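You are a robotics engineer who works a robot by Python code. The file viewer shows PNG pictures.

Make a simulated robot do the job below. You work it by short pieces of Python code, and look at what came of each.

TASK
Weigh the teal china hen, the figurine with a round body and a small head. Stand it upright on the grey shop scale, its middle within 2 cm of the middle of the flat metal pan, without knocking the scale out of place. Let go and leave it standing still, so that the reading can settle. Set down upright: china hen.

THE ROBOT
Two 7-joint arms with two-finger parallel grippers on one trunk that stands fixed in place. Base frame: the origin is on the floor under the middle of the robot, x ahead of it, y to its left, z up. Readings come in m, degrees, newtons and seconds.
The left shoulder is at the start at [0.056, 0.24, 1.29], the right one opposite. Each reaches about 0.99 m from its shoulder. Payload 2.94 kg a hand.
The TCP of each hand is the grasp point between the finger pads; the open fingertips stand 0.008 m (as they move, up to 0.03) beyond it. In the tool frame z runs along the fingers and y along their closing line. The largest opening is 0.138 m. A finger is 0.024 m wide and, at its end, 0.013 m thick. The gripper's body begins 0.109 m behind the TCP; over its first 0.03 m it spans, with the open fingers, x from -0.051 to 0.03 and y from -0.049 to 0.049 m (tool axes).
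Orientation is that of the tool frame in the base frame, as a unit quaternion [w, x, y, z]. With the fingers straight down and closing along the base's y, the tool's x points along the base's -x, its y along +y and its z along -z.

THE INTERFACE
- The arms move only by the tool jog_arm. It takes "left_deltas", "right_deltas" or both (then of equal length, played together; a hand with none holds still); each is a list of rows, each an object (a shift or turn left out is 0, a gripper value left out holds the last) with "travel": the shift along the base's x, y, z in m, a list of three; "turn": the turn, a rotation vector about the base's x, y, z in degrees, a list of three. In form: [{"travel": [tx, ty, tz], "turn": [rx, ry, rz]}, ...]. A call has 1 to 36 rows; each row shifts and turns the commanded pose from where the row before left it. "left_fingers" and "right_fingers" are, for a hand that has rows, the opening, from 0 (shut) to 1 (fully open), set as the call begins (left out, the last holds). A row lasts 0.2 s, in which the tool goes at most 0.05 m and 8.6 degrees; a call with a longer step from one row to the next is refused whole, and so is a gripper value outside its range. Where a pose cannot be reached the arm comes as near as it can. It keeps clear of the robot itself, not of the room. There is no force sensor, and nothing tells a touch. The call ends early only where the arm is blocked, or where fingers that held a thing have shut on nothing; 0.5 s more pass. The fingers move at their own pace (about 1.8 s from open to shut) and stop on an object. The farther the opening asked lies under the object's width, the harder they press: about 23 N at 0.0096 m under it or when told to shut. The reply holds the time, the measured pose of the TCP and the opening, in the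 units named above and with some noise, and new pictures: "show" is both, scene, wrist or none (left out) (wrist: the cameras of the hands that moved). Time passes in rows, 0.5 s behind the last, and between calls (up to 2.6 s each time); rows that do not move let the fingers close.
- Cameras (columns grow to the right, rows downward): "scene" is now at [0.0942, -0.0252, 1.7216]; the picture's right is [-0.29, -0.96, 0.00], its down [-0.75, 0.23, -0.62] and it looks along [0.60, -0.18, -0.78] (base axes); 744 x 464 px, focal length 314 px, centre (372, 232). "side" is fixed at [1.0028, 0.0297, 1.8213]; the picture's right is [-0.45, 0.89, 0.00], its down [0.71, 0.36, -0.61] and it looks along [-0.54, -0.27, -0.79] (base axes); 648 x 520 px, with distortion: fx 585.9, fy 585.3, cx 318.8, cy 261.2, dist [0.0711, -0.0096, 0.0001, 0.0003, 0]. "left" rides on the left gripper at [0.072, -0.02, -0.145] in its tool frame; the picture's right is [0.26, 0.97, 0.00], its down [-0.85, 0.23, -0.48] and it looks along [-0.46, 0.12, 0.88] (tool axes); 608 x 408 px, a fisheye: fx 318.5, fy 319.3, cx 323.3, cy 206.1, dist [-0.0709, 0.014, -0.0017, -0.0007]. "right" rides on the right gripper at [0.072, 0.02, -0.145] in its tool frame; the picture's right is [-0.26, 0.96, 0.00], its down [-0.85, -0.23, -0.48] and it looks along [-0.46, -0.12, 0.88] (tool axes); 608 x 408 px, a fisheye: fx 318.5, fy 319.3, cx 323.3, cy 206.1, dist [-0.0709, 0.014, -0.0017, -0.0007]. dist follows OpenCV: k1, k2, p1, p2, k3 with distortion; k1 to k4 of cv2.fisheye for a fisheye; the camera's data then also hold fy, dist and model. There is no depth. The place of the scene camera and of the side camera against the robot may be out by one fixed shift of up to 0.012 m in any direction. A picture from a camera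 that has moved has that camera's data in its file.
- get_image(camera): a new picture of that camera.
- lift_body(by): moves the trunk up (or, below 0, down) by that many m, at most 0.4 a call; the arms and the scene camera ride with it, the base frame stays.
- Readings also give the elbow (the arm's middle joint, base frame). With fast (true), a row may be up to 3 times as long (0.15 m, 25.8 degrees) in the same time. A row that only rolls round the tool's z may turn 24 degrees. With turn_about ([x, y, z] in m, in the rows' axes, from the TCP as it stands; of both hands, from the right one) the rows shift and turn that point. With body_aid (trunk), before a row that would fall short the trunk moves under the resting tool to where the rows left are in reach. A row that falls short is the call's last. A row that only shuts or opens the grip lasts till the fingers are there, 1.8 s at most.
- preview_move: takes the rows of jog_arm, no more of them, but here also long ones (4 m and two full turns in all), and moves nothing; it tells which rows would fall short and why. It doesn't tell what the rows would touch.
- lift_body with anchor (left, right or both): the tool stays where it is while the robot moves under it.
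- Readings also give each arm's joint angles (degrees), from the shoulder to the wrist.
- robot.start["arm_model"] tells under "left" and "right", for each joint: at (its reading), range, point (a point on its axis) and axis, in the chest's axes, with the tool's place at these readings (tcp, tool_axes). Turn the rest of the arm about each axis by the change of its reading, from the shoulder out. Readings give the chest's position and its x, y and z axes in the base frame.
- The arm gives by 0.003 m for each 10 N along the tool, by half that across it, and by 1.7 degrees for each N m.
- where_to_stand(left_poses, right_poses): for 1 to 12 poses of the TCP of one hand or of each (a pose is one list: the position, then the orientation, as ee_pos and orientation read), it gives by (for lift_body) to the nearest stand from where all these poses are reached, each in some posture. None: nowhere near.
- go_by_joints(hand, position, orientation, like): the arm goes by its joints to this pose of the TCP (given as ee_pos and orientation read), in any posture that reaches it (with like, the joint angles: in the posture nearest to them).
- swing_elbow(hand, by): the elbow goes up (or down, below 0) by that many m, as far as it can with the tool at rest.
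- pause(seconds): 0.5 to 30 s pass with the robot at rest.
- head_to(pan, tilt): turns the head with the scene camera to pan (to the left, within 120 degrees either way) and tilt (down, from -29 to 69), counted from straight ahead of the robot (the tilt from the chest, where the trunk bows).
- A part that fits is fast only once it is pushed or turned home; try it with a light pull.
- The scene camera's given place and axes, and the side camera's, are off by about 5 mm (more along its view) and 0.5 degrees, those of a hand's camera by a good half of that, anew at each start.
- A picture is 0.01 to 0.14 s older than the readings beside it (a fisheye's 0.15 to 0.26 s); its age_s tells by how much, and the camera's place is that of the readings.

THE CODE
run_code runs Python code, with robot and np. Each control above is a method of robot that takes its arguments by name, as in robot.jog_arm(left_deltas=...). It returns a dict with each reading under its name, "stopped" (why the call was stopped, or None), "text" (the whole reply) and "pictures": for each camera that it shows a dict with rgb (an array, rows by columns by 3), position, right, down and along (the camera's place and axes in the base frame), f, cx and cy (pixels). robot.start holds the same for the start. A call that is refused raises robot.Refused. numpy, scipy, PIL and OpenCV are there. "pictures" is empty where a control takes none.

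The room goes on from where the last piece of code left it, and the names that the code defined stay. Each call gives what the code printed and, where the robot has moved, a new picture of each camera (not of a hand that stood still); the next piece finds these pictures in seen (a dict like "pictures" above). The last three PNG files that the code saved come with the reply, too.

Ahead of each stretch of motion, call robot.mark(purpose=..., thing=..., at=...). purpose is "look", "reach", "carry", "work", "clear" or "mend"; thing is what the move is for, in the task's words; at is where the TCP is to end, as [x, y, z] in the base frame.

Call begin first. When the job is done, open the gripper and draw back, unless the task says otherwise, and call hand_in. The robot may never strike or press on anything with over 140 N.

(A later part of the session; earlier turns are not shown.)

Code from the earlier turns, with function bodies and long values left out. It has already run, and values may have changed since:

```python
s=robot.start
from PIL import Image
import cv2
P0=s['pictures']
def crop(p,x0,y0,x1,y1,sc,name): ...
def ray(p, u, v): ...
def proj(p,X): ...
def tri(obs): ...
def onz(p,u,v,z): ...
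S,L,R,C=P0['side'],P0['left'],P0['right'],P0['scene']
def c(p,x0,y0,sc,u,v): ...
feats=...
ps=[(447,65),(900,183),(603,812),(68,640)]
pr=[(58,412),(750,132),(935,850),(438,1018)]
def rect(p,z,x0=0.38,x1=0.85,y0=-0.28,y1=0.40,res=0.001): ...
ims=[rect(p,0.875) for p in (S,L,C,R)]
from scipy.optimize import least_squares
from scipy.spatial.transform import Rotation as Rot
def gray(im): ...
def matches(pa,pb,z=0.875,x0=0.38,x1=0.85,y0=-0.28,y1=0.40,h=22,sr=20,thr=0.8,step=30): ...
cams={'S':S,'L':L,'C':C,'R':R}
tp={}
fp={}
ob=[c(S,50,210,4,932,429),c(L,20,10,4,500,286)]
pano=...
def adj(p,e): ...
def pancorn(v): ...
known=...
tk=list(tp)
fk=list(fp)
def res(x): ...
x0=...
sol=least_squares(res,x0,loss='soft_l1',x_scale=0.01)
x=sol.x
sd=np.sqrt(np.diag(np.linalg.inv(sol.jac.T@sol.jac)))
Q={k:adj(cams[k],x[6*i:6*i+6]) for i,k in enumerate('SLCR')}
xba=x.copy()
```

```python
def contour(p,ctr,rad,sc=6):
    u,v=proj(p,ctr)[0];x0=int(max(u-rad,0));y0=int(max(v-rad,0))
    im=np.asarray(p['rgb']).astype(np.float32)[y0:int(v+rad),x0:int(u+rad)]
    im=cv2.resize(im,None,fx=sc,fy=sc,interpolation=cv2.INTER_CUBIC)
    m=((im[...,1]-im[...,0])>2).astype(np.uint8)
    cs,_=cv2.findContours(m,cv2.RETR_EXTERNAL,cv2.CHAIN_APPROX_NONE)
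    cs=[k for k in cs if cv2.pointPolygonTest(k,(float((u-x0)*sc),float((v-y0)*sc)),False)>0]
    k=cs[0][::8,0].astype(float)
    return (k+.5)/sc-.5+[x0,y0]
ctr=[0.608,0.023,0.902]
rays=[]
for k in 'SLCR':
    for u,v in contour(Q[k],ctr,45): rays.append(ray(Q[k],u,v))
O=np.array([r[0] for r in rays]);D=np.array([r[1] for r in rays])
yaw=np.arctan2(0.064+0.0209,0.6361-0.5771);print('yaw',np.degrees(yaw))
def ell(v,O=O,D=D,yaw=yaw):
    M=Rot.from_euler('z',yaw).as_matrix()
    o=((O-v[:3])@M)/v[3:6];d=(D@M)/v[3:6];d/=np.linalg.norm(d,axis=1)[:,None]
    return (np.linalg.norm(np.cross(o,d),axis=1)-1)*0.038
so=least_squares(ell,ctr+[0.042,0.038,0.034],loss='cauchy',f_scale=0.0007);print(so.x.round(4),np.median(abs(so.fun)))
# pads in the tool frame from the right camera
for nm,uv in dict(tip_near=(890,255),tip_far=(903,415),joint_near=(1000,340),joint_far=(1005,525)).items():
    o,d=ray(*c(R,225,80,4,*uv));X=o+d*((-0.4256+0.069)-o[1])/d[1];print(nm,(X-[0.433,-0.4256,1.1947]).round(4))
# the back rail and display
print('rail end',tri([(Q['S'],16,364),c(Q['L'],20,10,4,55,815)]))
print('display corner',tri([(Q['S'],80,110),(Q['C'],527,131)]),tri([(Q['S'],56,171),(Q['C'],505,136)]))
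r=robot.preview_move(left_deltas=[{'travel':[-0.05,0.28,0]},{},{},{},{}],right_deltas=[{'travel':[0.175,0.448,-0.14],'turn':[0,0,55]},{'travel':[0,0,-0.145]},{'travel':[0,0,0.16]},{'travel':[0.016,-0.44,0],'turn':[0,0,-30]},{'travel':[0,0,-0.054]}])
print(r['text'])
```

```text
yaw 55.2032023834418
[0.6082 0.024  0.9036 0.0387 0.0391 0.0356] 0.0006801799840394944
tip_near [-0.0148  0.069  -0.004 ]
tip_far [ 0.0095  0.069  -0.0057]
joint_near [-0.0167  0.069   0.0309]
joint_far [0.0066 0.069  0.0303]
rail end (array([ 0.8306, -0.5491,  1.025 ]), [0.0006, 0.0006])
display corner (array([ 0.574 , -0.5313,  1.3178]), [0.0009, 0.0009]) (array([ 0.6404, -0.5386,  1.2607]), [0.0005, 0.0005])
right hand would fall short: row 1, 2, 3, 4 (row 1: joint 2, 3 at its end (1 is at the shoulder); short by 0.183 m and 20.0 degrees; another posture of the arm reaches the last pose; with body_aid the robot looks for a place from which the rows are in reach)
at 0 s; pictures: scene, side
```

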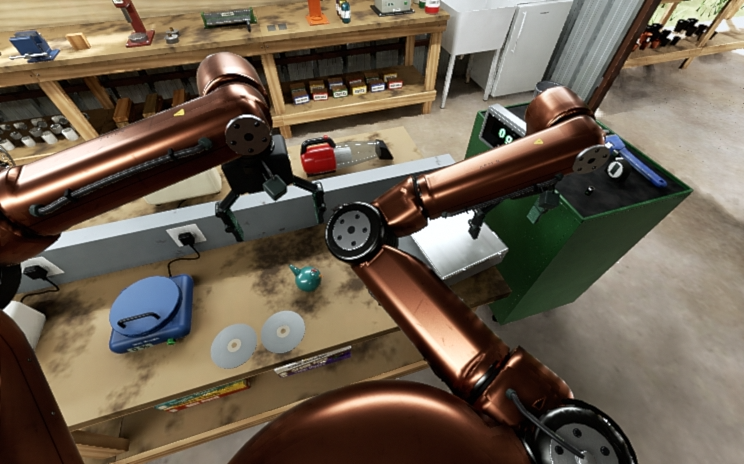

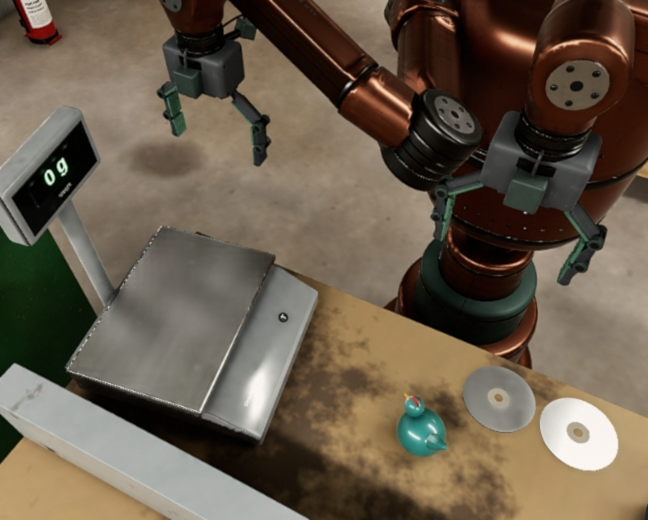

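```python
AM=s['arm_model'];CP=np.array(s['chest position']);CA=np.array(s['chest axes']).T
def fk_(h,q,cp=None,ca=None):
    cp=CP if cp is None else cp;ca=CA if ca is None else ca
    m=AM[h];M=np.eye(3);t=np.zeros(3);pts=[]
    for i in range(7):
        p=np.array(m['point'][i]);a=np.array(m['axis'][i]);a=a/np.linalg.norm(a)
        pts.append(M@p+t)
        Ri=Rot.from_rotvec(a*np.radians(q[i]-m['at'][i])).as_matrix()
        t=t+M@(p-Ri@p);M=M@Ri
    tcp=M@np.array(m['tcp'])+t;T=M@np.array(m['tool_axes']).T
    return cp+ca@tcp,ca@T,np.array([cp+ca@p for p in pts])
for h in('left','right'):
    a,b,p=fk_(h,s[h+'_joint angles']);print(h,a.round(4),'\n',p.round(3))
R0=np.diag([-1.,1,-1])
def ik(h,pos,T,q0,w=1e-4):
    rg=np.array(AM[h]['range'])
    def f(q):
        a,b,p=fk_(h,q)
        return np.r_[a-pos,0.3*Rot.from_matrix(b@T.T).as_rotvec(),w*np.radians(q-q0)]
    so=least_squares(f,np.clip(q0,rg[:,0]+.1,rg[:,1]-.1),bounds=(rg[:,0],rg[:,1]),max_nfev=60)
    return so.x,np.linalg.norm(so.fun[:6])
Rz=lambda a:Rot.from_euler('z',a,degrees=True).as_matrix()
rng=np.random.default_rng(0)
for nm,pos,T in [('hen',[0.608,0.024,0.915],Rz(55)@R0),('above',[0.608,0.024,1.04],Rz(55)@R0),('pan',[0.624,-0.417,1.02],Rz(55)@R0)]:
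    print(nm);out=[]
    rg=np.array(AM['right']['range'])
    for i in range(30):
        q,e=ik('right',np.array(pos),T,rng.uniform(rg[:,0],rg[:,1]))
        if e<1e-3: out.append((fk_('right',q)[2][3].round(3).tolist(),q.round(0).tolist()))
    for o in sorted(out,key=lambda o:o[0][1]): print(o)
crop(S,0,90,130,320,5,'a.png');crop(C,465,85,560,180,10,'b.png')
```

```text
left [0.508  0.0351 1.2691] 
 [[0.034 0.175 1.262]
 [0.055 0.24  1.29 ]
 [0.147 0.284 1.337]
 [0.371 0.358 1.455]
 [0.413 0.256 1.488]
 [0.508 0.035 1.526]
 [0.508 0.035 1.471]]
right [ 0.4308 -0.4266  1.1943] 
 [[ 0.034 -0.175  1.262]
 [ 0.056 -0.242  1.286]
 [ 0.157 -0.191  1.287]
 [ 0.404 -0.1    1.306]
 [ 0.412 -0.202  1.359]
 [ 0.431 -0.426  1.451]
 [ 0.431 -0.426  1.396]]
hen
([0.417, -0.28, 1.18], [75.0, 23.0, -69.0, 84.0, 75.0, -90.0, 18.0])
([0.414, -0.278, 1.17], [73.0, 22.0, -67.0, 84.0, 73.0, -92.0, 18.0])
([0.429, -0.277, 1.251], [86.0, 26.0, -85.0, 85.0, 88.0, -77.0, 20.0])
([0.406, -0.271, 1.144], [69.0, 20.0, -61.0, 83.0, 68.0, -97.0, 16.0])
([0.394, -0.245, 1.113], [64.0, 14.0, -38.0, 63.0, -132.0, 103.0, 170.0])
([0.394, -0.245, 1.114], [64.0, 14.0, -38.0, 63.0, -131.0, 103.0, 170.0])
([0.37, -0.223, 1.071], [58.0, 9.0, -42.0, 81.0, 47.0, -110.0, 6.0])
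([0.372, -0.215, 1.075], [58.0, 6.0, -23.0, 65.0, -149.0, 111.0, 162.0])
([0.358, -0.203, 1.056], [56.0, 4.0, -36.0, 79.0, 40.0, -114.0, 2.0])
([0.353, -0.187, 1.053], [55.0, -0.0, -12.0, 68.0, -163.0, 115.0, 155.0])
([0.415, -0.181, 1.38], [112.0, 17.0, -138.0, 66.0, -31.0, 49.0, 162.0])
([0.406, -0.158, 1.395], [116.0, 13.0, -146.0, 68.0, -19.0, 45.0, 155.0])
above
([0.429, -0.287, 1.309], [93.0, 30.0, -76.0, 88.0, 94.0, -88.0, 21.0])
([0.426, -0.283, 1.336], [97.0, 31.0, -82.0, 88.0, 99.0, -83.0, 20.0])
([0.425, -0.281, 1.347], [99.0, 31.0, -85.0, 87.0, 101.0, -81.0, 20.0])
([0.427, -0.278, 1.226], [80.0, 25.0, -58.0, 87.0, 80.0, -103.0, 20.0])
([0.414, -0.246, 1.163], [72.0, 16.0, -44.0, 86.0, 66.0, -115.0, 16.0])
([0.417, -0.24, 1.173], [73.0, 15.0, -33.0, 65.0, -127.0, 114.0, 172.0])
([0.4, -0.23, 1.44], [117.0, 28.0, -109.0, 86.0, 122.0, -63.0, 12.0])
([0.386, -0.192, 1.462], [123.0, 22.0, -137.0, 70.0, -26.0, 57.0, 160.0])
pan
([0.287, -0.54, 1.297], [73.0, 72.0, -68.0, 93.0, 93.0, -86.0, -19.0])
([0.297, -0.533, 1.274], [69.0, 69.0, -60.0, 69.0, -91.0, 91.0, 139.0])
([0.297, -0.533, 1.276], [69.0, 69.0, -61.0, 69.0, -90.0, 90.0, 139.0])
([0.298, -0.529, 1.316], [80.0, 72.0, -80.0, 69.0, -80.0, 83.0, 138.0])
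([0.299, -0.524, 1.215], [58.0, 62.0, -36.0, 69.0, -106.0, 102.0, 137.0])
([0.293, -0.523, 1.189], [53.0, 60.0, -33.0, 92.0, 76.0, -106.0, -21.0])
([0.295, -0.516, 1.172], [51.0, 58.0, -29.0, 91.0, 73.0, -109.0, -22.0])
([0.302, -0.514, 1.366], [94.0, 72.0, -106.0, 70.0, -67.0, 73.0, 136.0])
([0.304, -0.51, 1.376], [97.0, 71.0, -111.0, 70.0, -64.0, 71.0, 135.0])
([0.301, -0.497, 1.143], [49.0, 52.0, -21.0, 91.0, 66.0, -115.0, -25.0])
([0.301, -0.497, 1.143], [49.0, 52.0, -21.0, 91.0, 66.0, -115.0, -25.0])
([0.394, -0.202, 1.448], [121.0, 17.0, 147.0, 90.0, 57.0, 58.0, 65.0])
([0.399, -0.172, 1.143], [74.0, -4.0, 74.0, 92.0, 115.0, 115.0, 61.0])
([0.399, -0.172, 1.143], [74.0, -4.0, 74.0, 92.0, 115.0, 115.0, 61.0])
([0.406, -0.148, 1.182], [81.0, -6.0, 85.0, 92.0, 107.0, 107.0, 58.0])
([0.418, -0.138, 1.292], [100.0, -2.0, 112.0, 69.0, -92.0, -87.0, -103.0])
([0.411, -0.135, 1.216], [88.0, -6.0, 93.0, 93.0, 101.0, 101.0, 56.0])
([0.411, -0.132, 1.226], [89.0, -6.0, 96.0, 93.0, 99.0, 99.0, 56.0])
([0.413, -0.129, 1.319], [105.0, -1.0, 117.0, 92.0, 85.0, 83.0, 55.0])
([0.414, -0.126, 1.27], [97.0, -5.0, 106.0, 93.0, 92.0, 91.0, 55.0])
at 0 s; pictures: a.png, b.png
```

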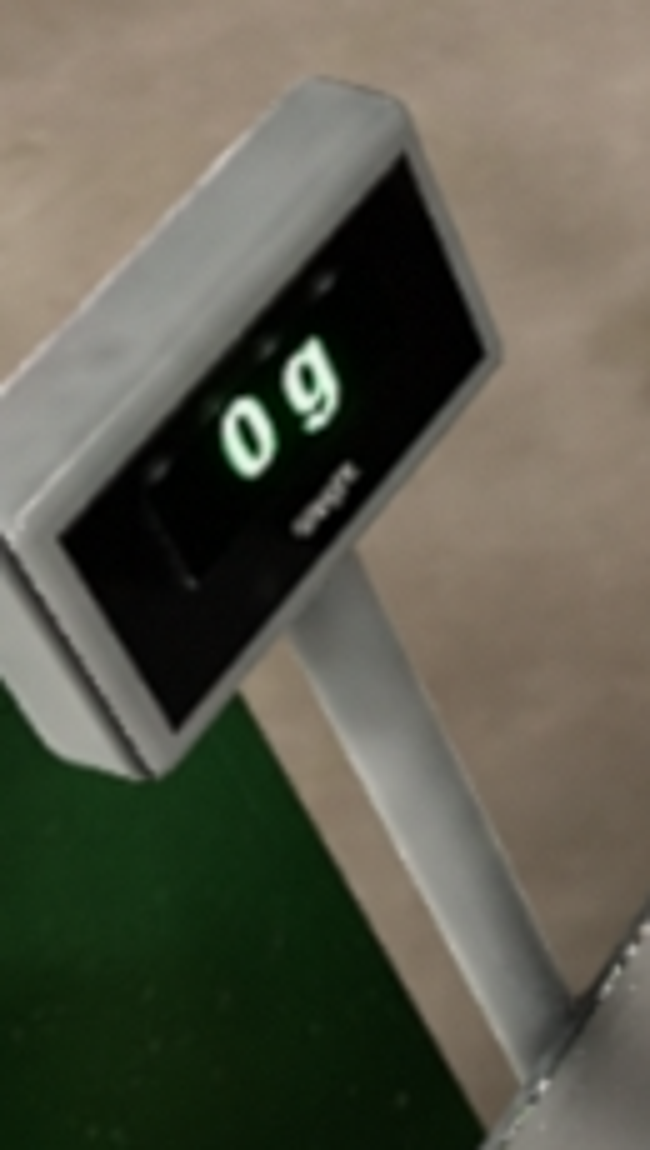

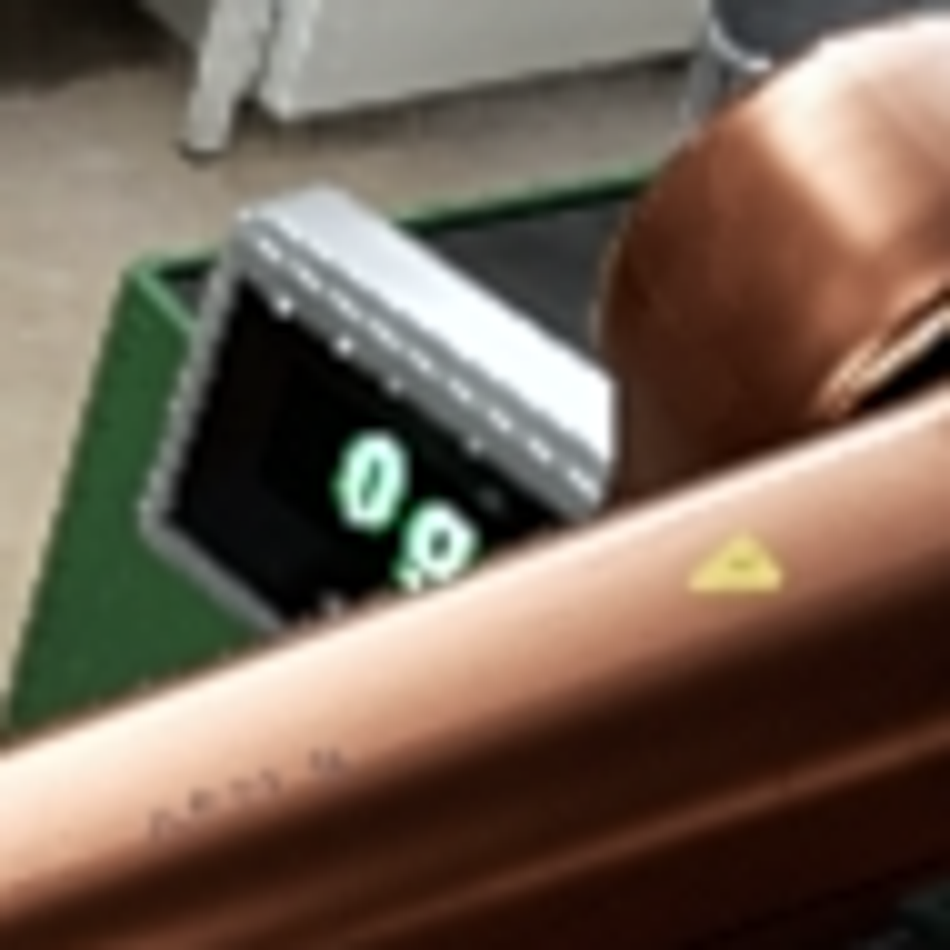

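```python
dA=tri([c(Q['S'],0,90,5,62,540),c(Q['C'],465,85,10,248,268)]);dB=tri([c(Q['S'],0,90,5,177,735),c(Q['C'],465,85,10,168,520)]);print(dA,dB)
e1=np.array([np.cos(.1474),np.sin(.1474),0]);e2=np.array([-np.sin(.1474),np.cos(.1474),0])
for uv,ref in (((405,100),dA[0]),((503,360),dB[0])):
    o,d=ray(*c(Q['S'],0,90,5,*uv));print((o+d*((ref-o)@e2)/(d@e2)).round(3))
HC=np.array([0.6082,0.024,0.905])
Ry=lambda a:Rot.from_euler('y',a,degrees=True).as_matrix()
def tool(head,lean,flip): return Rz(head)@Ry(-lean)@R0@Rz(180*flip)
qs=np.array(s['right_joint angles'])
for lean in (20,30):
  for flip in (0,1):
    T=tool(55,lean,flip);z=T[:,2]
    g=HC-0.011*z;pre=g-0.11*z
    q,e=ik('right',pre,T,np.array([70,35,-55,85,-100,85,150-180*flip]))
    q2,e2_=ik('right',g,T,q)
    T3=tool(-25,lean,flip);q3,e3=ik('right',np.array([0.624,-0.417,1.011])-0.011*T3[:,2],T3,q2)
    print(lean,flip,'pre',pre.round(3),q.round(0),round(e,4),'grasp',q2.round(0),round(e2_,4),'pan',q3.round(0),round(e3,4),fk_('right',q3)[2][[3,5]].round(3).tolist())
    for t in np.linspace(0,1,9):
        a,b,p=fk_('right',qs+(q-qs)*t);print('    ',a.round(3),b[:,2].round(2),'elbow',p[3].round(2),'wrist',p[5].round(2))
```

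```text
(array([ 0.7163, -0.5295,  1.2863]), [0.0016, 0.0016]) (array([ 0.7169, -0.5297,  1.2111]), [0.001, 0.001])
[ 0.556 -0.553  1.297]
[ 0.558 -0.553  1.203]
20 0 pre [ 0.584 -0.01   1.019] [  53.   21.  -21.   92. -130.  107.  172.] 0.0 grasp [  49.   17.  -28.   83. -136.   94.  168.] 0.0 pan [  34.   23.   34.   99. -164.  115.  172.] 0.0879 [[0.265, -0.389, 0.994], [0.51, -0.452, 1.239]]
     [ 0.431 -0.427  1.194] [-0. -0. -1.] elbow [ 0.4  -0.1   1.31] wrist [ 0.43 -0.43  1.45]
     [ 0.325 -0.453  1.235] [-0.41 -0.08 -0.91] elbow [ 0.41 -0.13  1.28] wrist [ 0.43 -0.43  1.47]
     [ 0.234 -0.429  1.313] [-0.74 -0.02 -0.68] elbow [ 0.42 -0.16  1.25] wrist [ 0.42 -0.42  1.49]
     [ 0.189 -0.347  1.401] [-0.89  0.2  -0.41] elbow [ 0.42 -0.18  1.23] wrist [ 0.42 -0.4   1.51]
     [ 0.207 -0.22   1.458] [-0.83  0.5  -0.23] elbow [ 0.42 -0.21  1.19] wrist [ 0.42 -0.35  1.52]
     [ 0.285 -0.084  1.446] [-0.6   0.76 -0.24] elbow [ 0.41 -0.24  1.16] wrist [ 0.44 -0.28  1.51]
     [0.398 0.017 1.353] [-0.28  0.85 -0.44] elbow [ 0.4  -0.26  1.13] wrist [ 0.47 -0.2   1.47]
     [0.508 0.045 1.196] [ 0.01  0.68 -0.73] elbow [ 0.38 -0.29  1.1 ] wrist [ 0.51 -0.13  1.38]
     [ 0.584 -0.01   1.019] [ 0.2   0.28 -0.94] elbow [ 0.36 -0.32  1.07] wrist [ 0.53 -0.08  1.26]
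20 1 pre [ 0.584 -0.01   1.019] [  68.   39.  -50.   91. -106.   84.    4.] 0.0 grasp [  64.   32.  -56.   81. -113.   75.    0.] 0.0 pan [  46.   67.  -27.   91. -119.   93.   48.] 0.0 [[0.25, -0.556, 1.192], [0.541, -0.378, 1.263]]
     [ 0.431 -0.427  1.194] [-0. -0. -1.] elbow [ 0.4  -0.1   1.31] wrist [ 0.43 -0.43  1.45]
     [ 0.329 -0.477  1.269] [-0.33 -0.19 -0.92] elbow [ 0.42 -0.14  1.3 ] wrist [ 0.41 -0.43  1.51]
     [ 0.227 -0.464  1.37 ] [-0.66 -0.22 -0.72] elbow [ 0.43 -0.17  1.29] wrist [ 0.4  -0.41  1.56]
     [ 0.157 -0.372  1.468] [-0.87 -0.04 -0.48] elbow [ 0.43 -0.21  1.28] wrist [ 0.38 -0.36  1.59]
     [ 0.151 -0.221  1.524] [-0.9   0.28 -0.32] elbow [ 0.43 -0.24  1.26] wrist [ 0.38 -0.29  1.61]
     [ 0.217 -0.056  1.501] [-0.73  0.6  -0.33] elbow [ 0.43 -0.28  1.24] wrist [ 0.4  -0.21  1.59]
     [0.339 0.061 1.39 ] [-0.41  0.76 -0.51] elbow [ 0.42 -0.32  1.23] wrist [ 0.44 -0.13  1.52]
     [0.476 0.081 1.213] [-0.07  0.64 -0.76] elbow [ 0.41 -0.35  1.21] wrist [ 0.49 -0.08  1.41]
     [ 0.584 -0.01   1.019] [ 0.2   0.28 -0.94] elbow [ 0.39 -0.39  1.19] wrist [ 0.53 -0.08  1.26]
30 0 pre [ 0.573 -0.026  1.01 ] [  45.   26.  -20.  101. -127.   96.  172.] 0.0 grasp [  44.   22.  -28.   89. -133.   83.  168.] 0.0 pan [  30.   19.   36.  108. -164.  111.  172.] 0.0803 [[0.242, -0.372, 0.969], [0.467, -0.436, 1.232]]
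     [ 0.431 -0.427  1.194] [-0. -0. -1.] elbow [ 0.4  -0.1   1.31] wrist [ 0.43 -0.43  1.45]
     [ 0.316 -0.462  1.229] [-0.42 -0.09 -0.91] elbow [ 0.42 -0.13  1.28] wrist [ 0.42 -0.44  1.46]
     [ 0.217 -0.441  1.305] [-0.75 -0.01 -0.66] elbow [ 0.42 -0.17  1.24] wrist [ 0.41 -0.44  1.48]
     [ 0.168 -0.359  1.393] [-0.9   0.22 -0.37] elbow [ 0.42 -0.2   1.21] wrist [ 0.4  -0.42  1.49]
     [ 0.188 -0.234  1.452] [-0.83  0.54 -0.17] elbow [ 0.42 -0.24  1.17] wrist [ 0.4  -0.37  1.5 ]
     [ 0.272 -0.101  1.443] [-0.56  0.81 -0.16] elbow [ 0.4  -0.27  1.14] wrist [ 0.42 -0.31  1.48]
     [ 0.39  -0.004  1.352] [-0.22  0.91 -0.34] elbow [ 0.38 -0.3   1.1 ] wrist [ 0.45 -0.24  1.44]
     [0.502 0.025 1.193] [ 0.09  0.77 -0.63] elbow [ 0.36 -0.33  1.07] wrist [ 0.48 -0.17  1.35]
     [ 0.573 -0.026  1.01 ] [ 0.29  0.41 -0.87] elbow [ 0.33 -0.36  1.04] wrist [ 0.5  -0.13  1.23]
30 1 pre [ 0.573 -0.026  1.01 ] [  58.   43.  -44.  100. -110.   77.    3.] 0.0 grasp [  55.   34.  -49.   88. -118.   68.   -1.] 0.0 pan [  40.   67.  -23.  101. -127.   89.   53.] 0.0 [[0.228, -0.565, 1.178], [0.503, -0.36, 1.243]]
     [ 0.431 -0.427  1.194] [-0. -0. -1.] elbow [ 0.4  -0.1   1.31] wrist [ 0.43 -0.43  1.45]
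     [ 0.317 -0.483  1.257] [-0.36 -0.17 -0.92] elbow [ 0.42 -0.14  1.29] wrist [ 0.41 -0.44  1.49]
     [ 0.207 -0.469  1.352] [-0.7  -0.16 -0.7 ] elbow [ 0.43 -0.19  1.27] wrist [ 0.39 -0.43  1.53]
     [ 0.139 -0.378  1.45 ] [-0.9   0.05 -0.44] elbow [ 0.43 -0.23  1.25] wrist [ 0.37 -0.39  1.56]
     [ 0.143 -0.229  1.508] [-0.88  0.4  -0.25] elbow [ 0.43 -0.27  1.23] wrist [ 0.37 -0.33  1.57]
     [ 0.223 -0.072  1.489] [-0.65  0.72 -0.24] elbow [ 0.42 -0.31  1.21] wrist [ 0.39 -0.26  1.55]
     [0.351 0.036 1.382] [-0.3   0.86 -0.41] elbow [ 0.4  -0.35  1.19] wrist [ 0.43 -0.18  1.49]
     [0.482 0.055 1.207] [ 0.04  0.74 -0.67] elbow [ 0.38 -0.39  1.16] wrist [ 0.47 -0.14  1.38]
     [ 0.573 -0.026  1.01 ] [ 0.29  0.41 -0.87] elbow [ 0.35 -0.43  1.15] wrist [ 0.5  -0.13  1.23]
at 0 s; pictures: none, as the robot has not moved
```

```python
def rows_from(p0,T0,wps):
    rows=[];p=np.array(p0,float);T=T0
    for pp,TT in wps:
        rows.append({'travel':(np.array(pp)-p).tolist(),'turn':np.degrees(Rot.from_matrix(TT@T.T).as_rotvec()).tolist()});p=np.array(pp,float);T=TT
    return rows
pR=np.array(s['right_ee_pos']);pL=np.array(s['left_ee_pos'])
PAN=np.array([0.624,-0.4166,0.982])
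for lean in (30,40,50):
    T=tool(55,lean,0);z=T[:,2];g=HC-0.011*z;pre=g-0.11*z
    for nm,mid in (('direct',[]),('high',[([0.52,-0.30,1.20],tool(0,lean,0)),([0.56,-0.12,1.14],tool(40,lean,0))])):
        T3=tool(-10,lean,0);pl=PAN+[0,0,0.029]-0.011*T3[:,2]
        w=[(pR,R0)]+mid+[(pre,T),(g,T),(g+[0,0,0.15],T),(pl+[0,0,0.044],T3),(pl,T3)]
        rr=rows_from(pR,R0,w)
        r=robot.preview_move(left_deltas=[{'travel':[-0.03,0.25,0]}]+[{}]*(len(rr)-1),right_deltas=rr)
        print(lean,nm,len(rr),r['text'])
print({k:v for k,v in r.items() if k!='pictures'})
```

```text
30 direct 6 right hand would fall short: row 2, 3, 4, 5 (row 2: joint 2, 3 at its end (1 is at the shoulder); short by 0.178 m and 24.0 degrees; another posture of the arm reaches the last pose; with body_aid the robot looks for a place from which the rows are in reach)
30 high 8 right hand would fall short: row 3, 4, 5, 6, 7 (row 3: joint 2, 3 at its end (1 is at the shoulder); short by 0.049 m and 10.0 degrees; another posture of the arm reaches the last pose; with body_aid the robot looks for a place from which the rows are in reach)
40 direct 6 right hand would fall short: row 2, 3, 4, 5 (row 2: joint 2, 3 at its end (1 is at the shoulder); short by 0.17 m and 25.0 degrees; another posture of the arm reaches the last pose; with body_aid the robot looks for a place from which the rows are in reach)
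40 high 8 right hand would fall short: row 2, 3, 4, 5, 6, 7 (row 2: joint 4 at its end (1 is at the shoulder); short by 0.027 m and 7.0 degrees; another posture of the arm reaches the last pose; with body_aid the robot looks for a place from which the rows are in reach)
50 direct 6 right hand would fall short: row 2, 3, 4, 5 (row 2: joint 2, 3 at its end (1 is at the shoulder); short by 0.163 m and 26.0 degrees; another posture of the arm reaches the last pose; with body_aid the robot looks for a place from which the rows are in reach)
50 high 8 right hand would fall short: row 2, 3, 4, 5, 6, 7 (row 2: joint 4 at its end (1 is at the shoulder); short by 0.062 m and 21.0 degrees; another posture of the arm reaches the last pose; with body_aid the robot looks for a place from which the rows are in reach)
{'stopped': None, 'text': 'right hand would fall short: row 2, 3, 4, 5, 6, 7 (row 2: joint 4 at its end (1 is at the shoulder); short by 0.062 m and 21.0 degrees; another posture of the arm reaches the last pose; with body_aid the robot looks for a place from which the rows are in reach)', 'right hand would fall short': 'row 2, 3, 4, 5, 6, 7 (row 2: joint 4 at its end (1 is at the shoulder); short by 0.062 m and 21.0 degrees; another posture of the arm reaches the last pose; with body_aid the robot looks for a place from which the rows are in reach)'}
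at 0 s; pictures: scene, side
```

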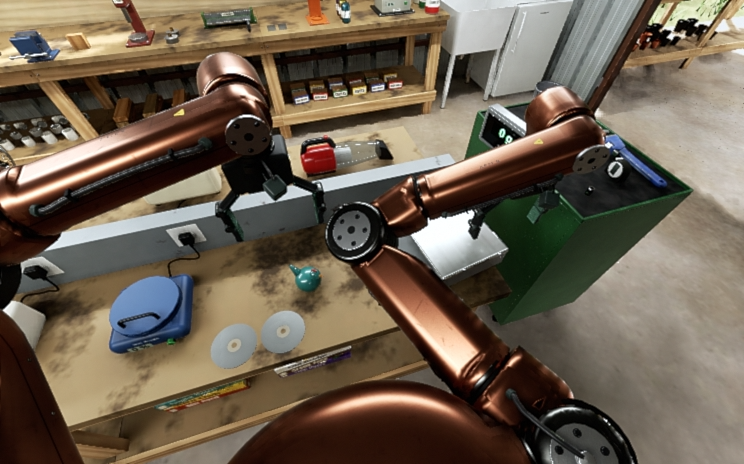

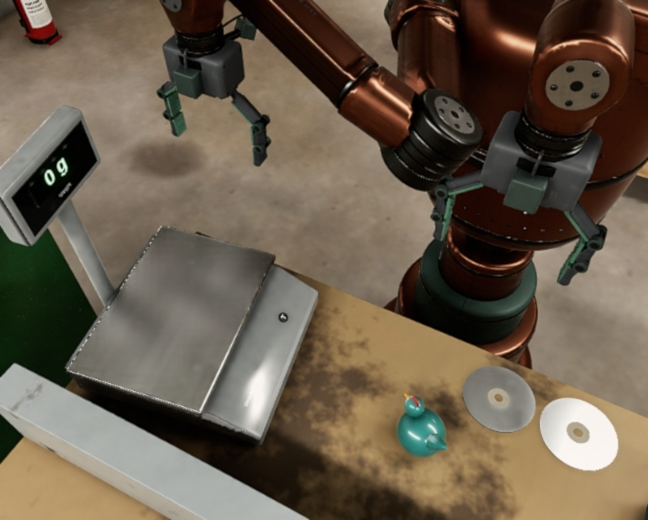

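```python
def sim(h,q,wps,n=25,verbose=True):
    q=np.array(q,float);rg=np.array(AM[h]['range']);p0,T0,_=fk_(h,q);out=[]
    for pp,TT in wps:
        rv=Rot.from_matrix(TT@T0.T).as_rotvec()
        for t in np.linspace(0,1,n+1)[1:]:
            q,e=ik(h,p0+(np.array(pp)-p0)*t,Rot.from_rotvec(rv*t).as_matrix()@T0,q,1e-3)
        p0=np.array(pp);T0=TT;P=fk_(h,q)[2];out.append(q.copy())
        if verbose: print('   ',h,q.round(0),round(e,4),'elbow',P[3].round(3),'wrist',P[5].round(3))
    return out
sim('right',s['right_joint angles'],[(pR+[-0.15,-0.2,0],Rz(-30)@R0)])
for lean in (35,45,55):
    T=tool(25,lean,0);z=T[:,2];g=HC-0.011*z;pre=g-0.10*z
    T3=tool(-50,lean,0);pl=PAN+[0,0,0.029]-0.011*T3[:,2]
    w=[(pre,T),(g,T),(g+[0,-0.03,0.15],T),(pl+[0,0,0.044],T3),(pl,T3),(pl-0.12*T3[:,2],T3)]
    rr=rows_from(pL,R0,w)
    r=robot.preview_move(right_deltas=[{'travel':[-0.15,-0.2,0],'turn':[0,0,-30]}]+[{}]*(len(rr)-1),left_deltas=rr)
    print(lean,r['text']);sim('left',s['left_joint angles'],w,12)
```

```text
right [ 96.  26.  82. 119.  72. 107.  80.] 0.0 elbow [ 0.421 -0.315  1.338] wrist [ 0.283 -0.626  1.452]
35 every row is in reach
    left [ 98.  29. -97. 118.  62. -91. 138.] 0.0 elbow [0.429 0.272 1.327] wrist [ 0.417 -0.065  1.206]
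    left [  91.   28. -104.  107.   53.  -82.  134.] 0.0 elbow [0.43  0.281 1.276] wrist [ 0.469 -0.041  1.125]
    left [103.  31. -93. 110.  68. -89. 128.] 0.0 elbow [0.422 0.273 1.366] wrist [ 0.469 -0.071  1.275]
    left [105. -11. -83.  47.  82. -52.  36.] 0.0 elbow [0.359 0.019 1.296] wrist [ 0.525 -0.299  1.275]
    left [101. -13. -85.  45.  79. -49.  36.] 0.0 elbow [0.357 0.015 1.271] wrist [ 0.525 -0.299  1.231]
    left [108.   5. -82.  77.  76. -56.  52.] 0.0 elbow [0.4   0.103 1.35 ] wrist [ 0.481 -0.246  1.329]
45 every row is in reach
    left [  98.   23. -103.  119.   54.  -98.  147.] 0.0 elbow [0.431 0.235 1.312] wrist [ 0.372 -0.086  1.165]
    left [  92.   24. -110.  108.   46.  -88.  142.] 0.0 elbow [0.432 0.254 1.272] wrist [ 0.436 -0.056  1.095]
    left [104.  28. -98. 113.  60. -94. 135.] 0.0 elbow [0.424 0.251 1.365] wrist [ 0.436 -0.086  1.245]
    left [106.  -3. -95.  64.  68. -37.  59.] 0.0 elbow [0.384 0.06  1.315] wrist [ 0.502 -0.271  1.245]
    left [102.  -5. -98.  62.  63. -35.  62.] 0.0 elbow [0.383 0.056 1.286] wrist [ 0.502 -0.271  1.201]
    left [108.  12. -93.  91.  57. -44.  74.] 0.0 elbow [0.411 0.141 1.363] wrist [ 0.448 -0.206  1.285]
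55 every row is in reach
    left [  97.   16. -109.  118.   49. -106.  154.] 0.0 elbow [0.429 0.194 1.29 ] wrist [ 0.335 -0.103  1.116]
    left [  93.   18. -116.  107.   41.  -94.  149.] 0.0 elbow [0.431 0.221 1.266] wrist [ 0.409 -0.069  1.059]
    left [ 105.   24. -104.  114.   54.  -99.  141.] 0.0 elbow [0.424 0.224 1.362] wrist [ 0.409 -0.099  1.209]
    left [ 108.   -0. -107.   70.   40.  -27.   92.] 0.0 elbow [0.392 0.076 1.326] wrist [ 0.483 -0.248  1.209]
    left [ 102.   -3. -108.   67.   34.  -27.   94.] 0.0 elbow [0.393 0.074 1.287] wrist [ 0.483 -0.248  1.165]
    left [ 107.   14. -103.   97.   29.  -40.  100.] 0.0 elbow [0.416 0.16  1.359] wrist [ 0.42  -0.173  1.234]
at 0 s; pictures: scene, side
```

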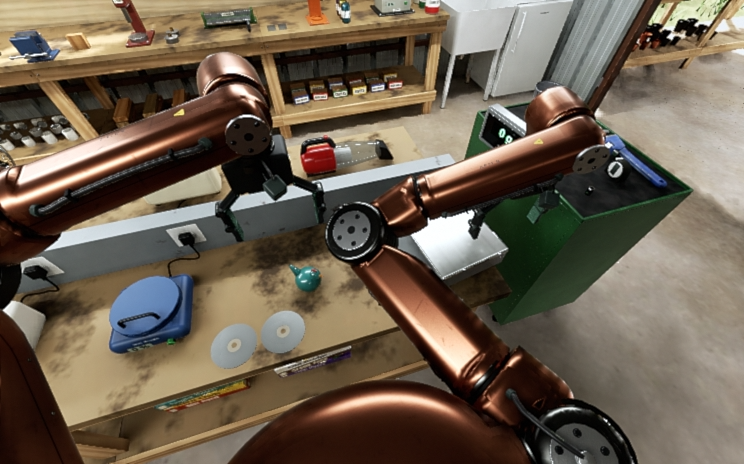

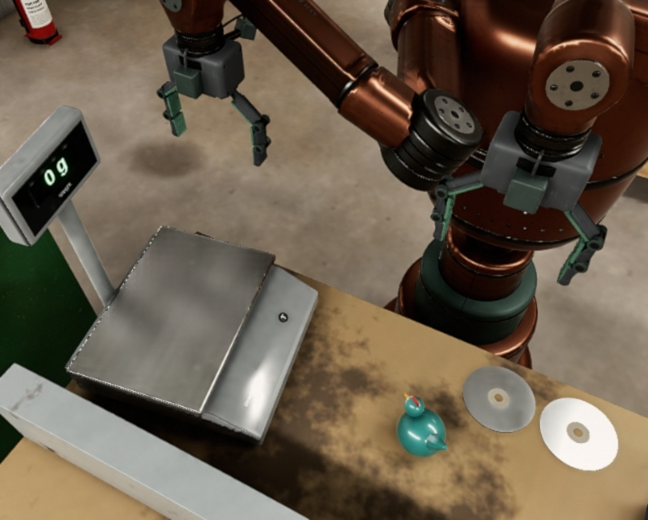

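```python
LEAN=40
Tg=tool(30,LEAN,0);g=HC-0.011*Tg[:,2]
hd=np.array([np.cos(np.radians(30)),np.sin(np.radians(30)),0])
pre=g-0.04*hd+[0,0,0.085]
T3=tool(-50,LEAN,0);pl=PAN+[0,0,0.029]-0.011*T3[:,2]
qL=sim('left',s['left_joint angles'],[(pre,Tg),(g,Tg),(g+[0,-0.03,0.15],Tg),(pl+[0,0,0.044],T3),(pl,T3)],12)
def body(h,q):
    tcp,T,P=fk_(h,q)
    a6=np.cross(P[5]-P[4],P[6]-P[5]);a6/=np.linalg.norm(a6)
    if np.cross(P[5]-P[4],a6)[2]>0:a6=-a6
    seg=[(P[1],P[3],.06),(P[3],P[3],.075),(P[3],P[4],.05),(P[4],P[5]+.065*a6,.045),(P[5]+.065*a6,P[5],.05),(P[5],tcp-.11*T[:,2],.055),
         (tcp-.06*T[:,2]+.08*T[:,1],tcp+.075*T[:,1],.015),(tcp-.06*T[:,2]-.08*T[:,1],tcp-.075*T[:,1],.015),(tcp-.145*T[:,2]+.075*T[:,0],)*2+(.04,)]
    return np.vstack([np.c_[np.linspace(a,b,8),np.full(8,r)] for a,b,r in seg])
def clear(A,B): return (np.linalg.norm(A[:,None,:3]-B[None,:,:3],axis=2)-A[:,None,3]-B[None,:,3]).min()
for tg,a in (([0.15,-0.68,1.19],-50),([0.08,-0.68,1.15],-60),([0.12,-0.72,1.12],-55),([0.05,-0.66,1.19],-65)):
    q=sim('right',s['right_joint angles'],[(tg,Rz(a)@R0)])[0]
    print(tg,[round(clear(body('left',k),body('right',q)),3) for k in qL])
```

```text
left [  99.   26. -100.  114.   61.  -94.  142.] 0.0 elbow [0.43  0.251 1.328] wrist [ 0.424 -0.082  1.195]
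    left [  92.   24. -107.  105.   53.  -87.  141.] 0.0 elbow [0.432 0.255 1.275] wrist [ 0.459 -0.062  1.11 ]
    left [104.  27. -95. 109.  67. -94. 134.] 0.0 elbow [0.424 0.249 1.365] wrist [ 0.459 -0.092  1.26 ]
    left [105.  -6. -89.  57.  76. -44.  47.] 0.0 elbow [0.376 0.044 1.304] wrist [ 0.513 -0.285  1.26 ]
    left [101.  -8. -91.  55.  73. -42.  48.] 0.0 elbow [0.374 0.04  1.278] wrist [ 0.513 -0.285  1.216]
    right [ 94.  44.  83. 119.  71. 104.  82.] 0.0 elbow [ 0.38  -0.421  1.354] wrist [ 0.15  -0.68   1.447]
[0.15, -0.68, 1.19] [np.float64(0.23), np.float64(0.3), np.float64(0.211), np.float64(0.051), np.float64(0.082)]
    right [ 89.  50.  89. 124.  74. 101.  82.] 0.0 elbow [ 0.356 -0.463  1.335] wrist [ 0.08  -0.68   1.407]
[0.08, -0.68, 1.15] [np.float64(0.246), np.float64(0.318), np.float64(0.233), np.float64(0.082), np.float64(0.105)]
    right [ 85.  48.  95. 117.  81. 101.  86.] 0.0 elbow [ 0.36  -0.463  1.306] wrist [ 0.12  -0.72   1.377]
[0.12, -0.72, 1.12] [np.float64(0.241), np.float64(0.31), np.float64(0.23), np.float64(0.068), np.float64(0.087)]
    right [ 95.  53.  81. 125.  68. 100.  83.] 0.0 elbow [ 0.344 -0.468  1.373] wrist [ 0.05  -0.66   1.447]
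[0.05, -0.66, 1.19] [np.float64(0.254), np.float64(0.327), np.float64(0.243), np.float64(0.11), np.float64(0.138)]
at 0 s; pictures: none, as the robot has not moved
```

```python
def ease(t): 
    t=np.clip(t,0,1);return 0.5-0.5*np.cos(np.pi*t)
def slerp(Ta,Tb,t): return Rot.from_rotvec(Rot.from_matrix(Tb@Ta.T).as_rotvec()*t).as_matrix()@Ta
sh=np.array([0.056,-0.24,0])
N=17
wR=[];wL=[]
for i in range(1,N+1):
    a=-65*ease(i/14);wR.append((sh+Rz(a)@(pR-sh),Rz(a)@R0))
    t=ease((i-2)/(N-2));wL.append((pL+(pre-pL)*t,slerp(R0,Tg,t)))
rR=rows_from(pR,R0,wR);rL=rows_from(pL,R0,wL)
print(max(np.linalg.norm(r['travel']) for r in rR),max(np.linalg.norm(r['turn']) for r in rR),max(np.linalg.norm(r['travel']) for r in rL),wR[-1][0])
qa=sim('right',s['right_joint angles'],wR,1,False);qb=sim('left',s['left_joint angles'],wL,1,False)
print([round(float(clear(body('left',b),body('right',a))),3) for a,b in zip(qa,qb)],qa[-1].round())
print(robot.preview_move(left_deltas=rL,right_deltas=rR)['text'])
for nm,p in (('a',Q['S']),('b',Q['R'])):
    im=np.ascontiguousarray(np.asarray(p['rgb']).astype(np.uint8)).copy()
    for pp,_ in wR[5::2]:
        for z,col in ((0,(255,0,0)),(0.6,(0,255,0)),(1.1,(0,128,255))):
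            X=np.array([pp[0],pp[1],z])
            if (X-p['position'])@p['along']>0.05:
                u=proj(p,X)[0];cv2.circle(im,(int(u[0]),int(u[1])),3,col,-1)
    Image.fromarray(im).save(nm+'.png')
```

```text
0.053004110397885884 7.231930353580219 0.029218931656660885 [ 0.04711636 -0.66011599  1.1947    ]
[0.031, 0.034, 0.043, 0.062, 0.092, 0.132, 0.18, 0.207, 0.227, 0.235, 0.241, 0.245, 0.247, 0.249, 0.251, 0.253, 0.254] [ 93.  54.  80. 124.  68. 102.  82.]
every row is in reach
at 0 s; pictures: scene, side, a.png, b.png
```

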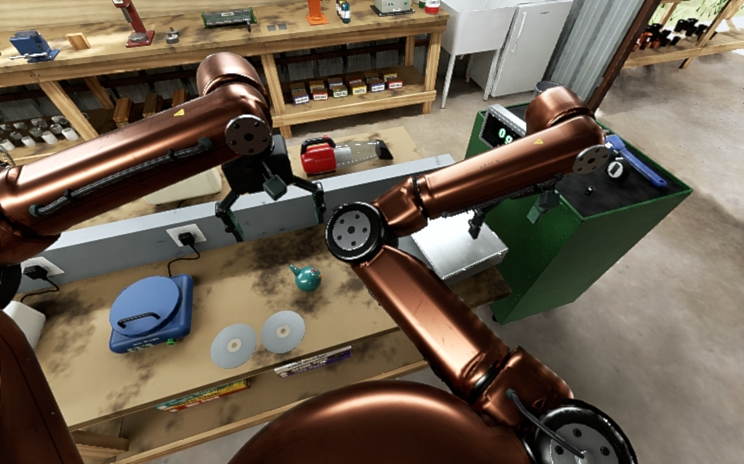

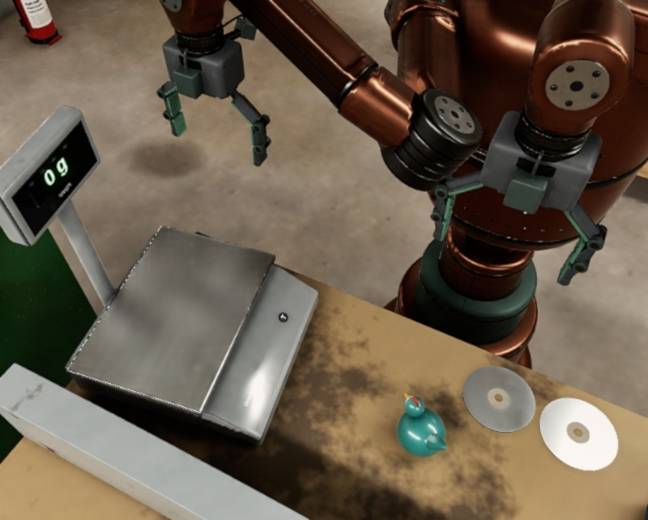

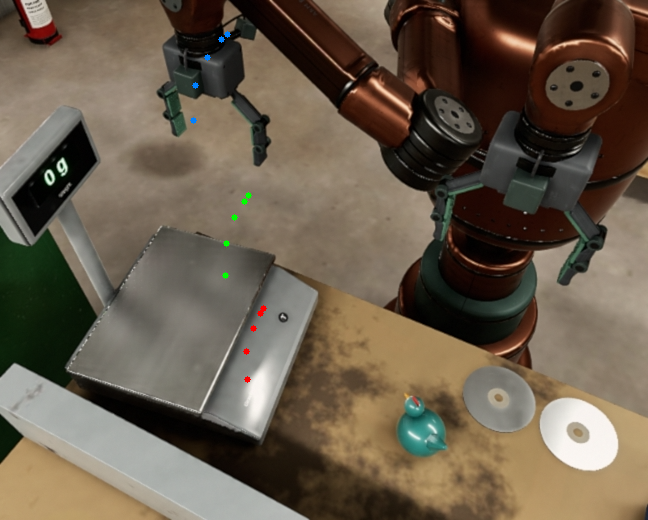

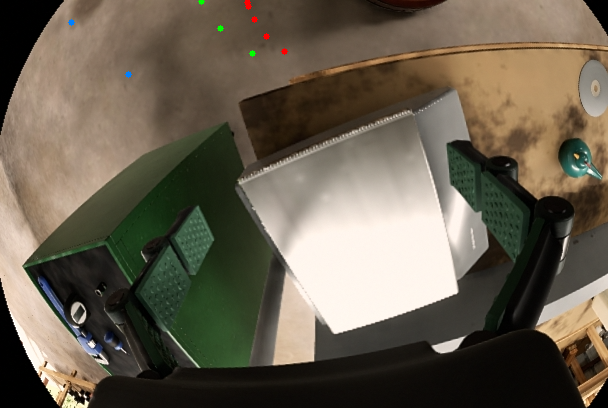

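```python
wR=[];wL=[]
for i in range(1,N+1):
    a=-65*ease(i/16);wR.append((sh+Rz(a)@(pR-sh),Rz(a)@R0))
    t=ease((i-2)/(N-2));wL.append((pL+(pre-pL)*t,slerp(R0,Tg,t)))
rR=rows_from(pR,R0,wR);rL=rows_from(pL,R0,wL)
robot.mark(purpose='reach',thing='teal china hen',at=g.round(4).tolist())
r1=robot.jog_arm(left_deltas=rL,right_deltas=rR)
print(r1['text'],pre,Rot.from_matrix(Tg).as_quat())
```

```text
time_s: 4.0
left_ee_pos: [0.5669, 0.0004, 0.9991]
left_orientation: [0.33, -0.242, 0.908, 0.087]
left_width: 0.1379
left_joint angles: [99.4, 26.0, -100.3, 114.3, 61.6, -93.2, 142.8]
left_elbow: [0.4294, 0.2476, 1.337]
right_ee_pos: [0.0467, -0.6612, 1.1957]
right_orientation: [0.001, 0.537, 0.844, -0.001]
right_width: 0.1381
right_joint angles: [105.7, 53.2, 80.1, 123.9, 63.9, 91.6, 85.6]
right_elbow: [0.3336, -0.4502, 1.4293]
left joints allow a turn about the tool's z of: [330.0, -40.0]
right joints allow a turn about the tool's z of: [90.0, -300.0]
trunk travel left (down, up): [-0.434, 0.3]
chest position: [0.014, -0.0007, 1.2635]
chest axes: [[0.9992, 0.0, -0.0405], [0.0, 1.0, 0.0004], [0.0405, -0.0004, 0.9992]]
head pan, tilt: [-17.1, 51.4] [5.67435609e-01 4.64668147e-04 9.98426489e-01] [-0.24321035  0.90767337  0.08852133  0.33036609]
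at 4 s; pictures: scene, right, left, side
```

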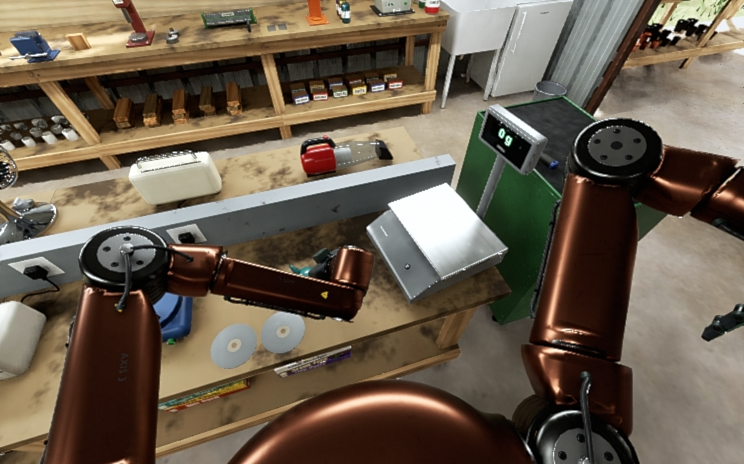

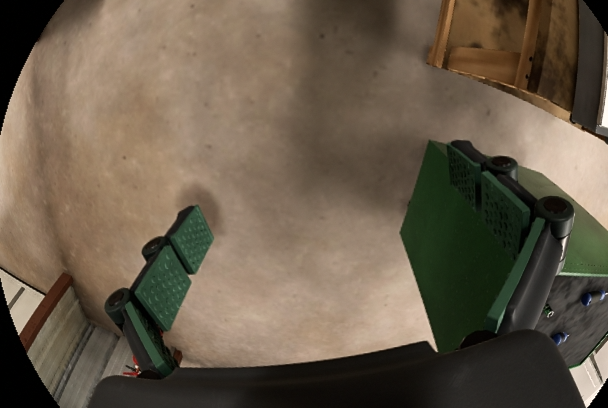

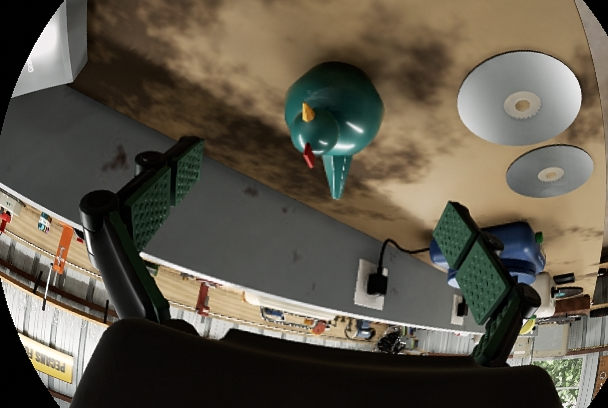

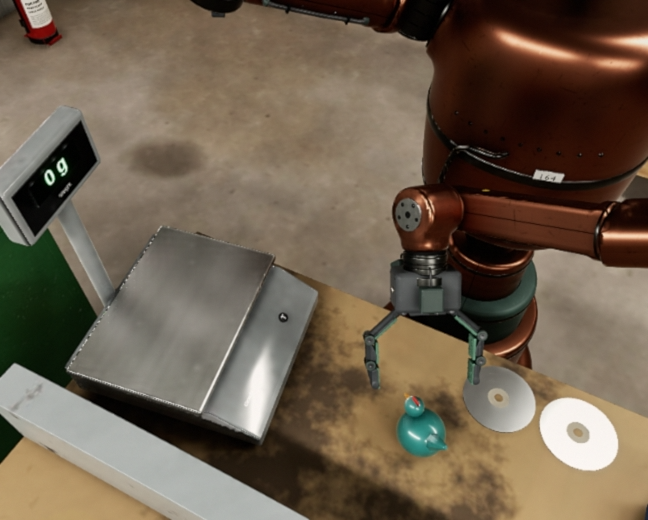

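```python
P1=dict(seen)
def qT(q): return Rot.from_quat([q[1],q[2],q[3],q[0]]).as_matrix()
def adjL(p,e=None):
    e=xba[6:12] if e is None else e
    B0=np.array([L['right'],L['down'],L['along']]).T;B=np.array([p['right'],p['down'],p['along']]).T
    M=B@B0.T
    return adj(p,np.r_[M@e[:3],M@e[3:]])
L1=P1['left'];print({k:v for k,v in L1.items() if k!='rgb'})
F=dict(zip(fk,xba[31+2*len(tk):].reshape(-1,3)))
for k in('beak','comb','tail'): print(k,(proj(adjL(L1),F[k])[0]+.5-[265,50])*6)
print('body',(proj(adjL(L1),HC)[0]+.5-[265,50])*6)
crop(L1,265,50,405,210,6,'a.png')
crop(P1['scene'],355,170,520,310,6,'b.png')
crop(P1['side'],350,290,510,470,6,'c.png')
```

```text
{'position': array([ 0.4464, -0.0887,  1.0635]), 'right': array([-0.6549,  0.7364, -0.1697]), 'down': array([0.1849, 0.3738, 0.9088]), 'along': array([ 0.7327,  0.5639, -0.381 ]), 'f': 318.5, 'cx': 323.3, 'cy': 206.1, 'fy': 319.3, 'dist': array([-0.0709,  0.014 , -0.0017, -0.0007]), 'model': 'fisheye', 'age_s': 0.231}
beak [219.08082085 303.8569934 ]
comb [248.61203104 624.14809461]
tail [417.34851513 863.89899268]
body [398.77458968 367.98963658]
at 4 s; pictures: a.png, b.png, c.png
```

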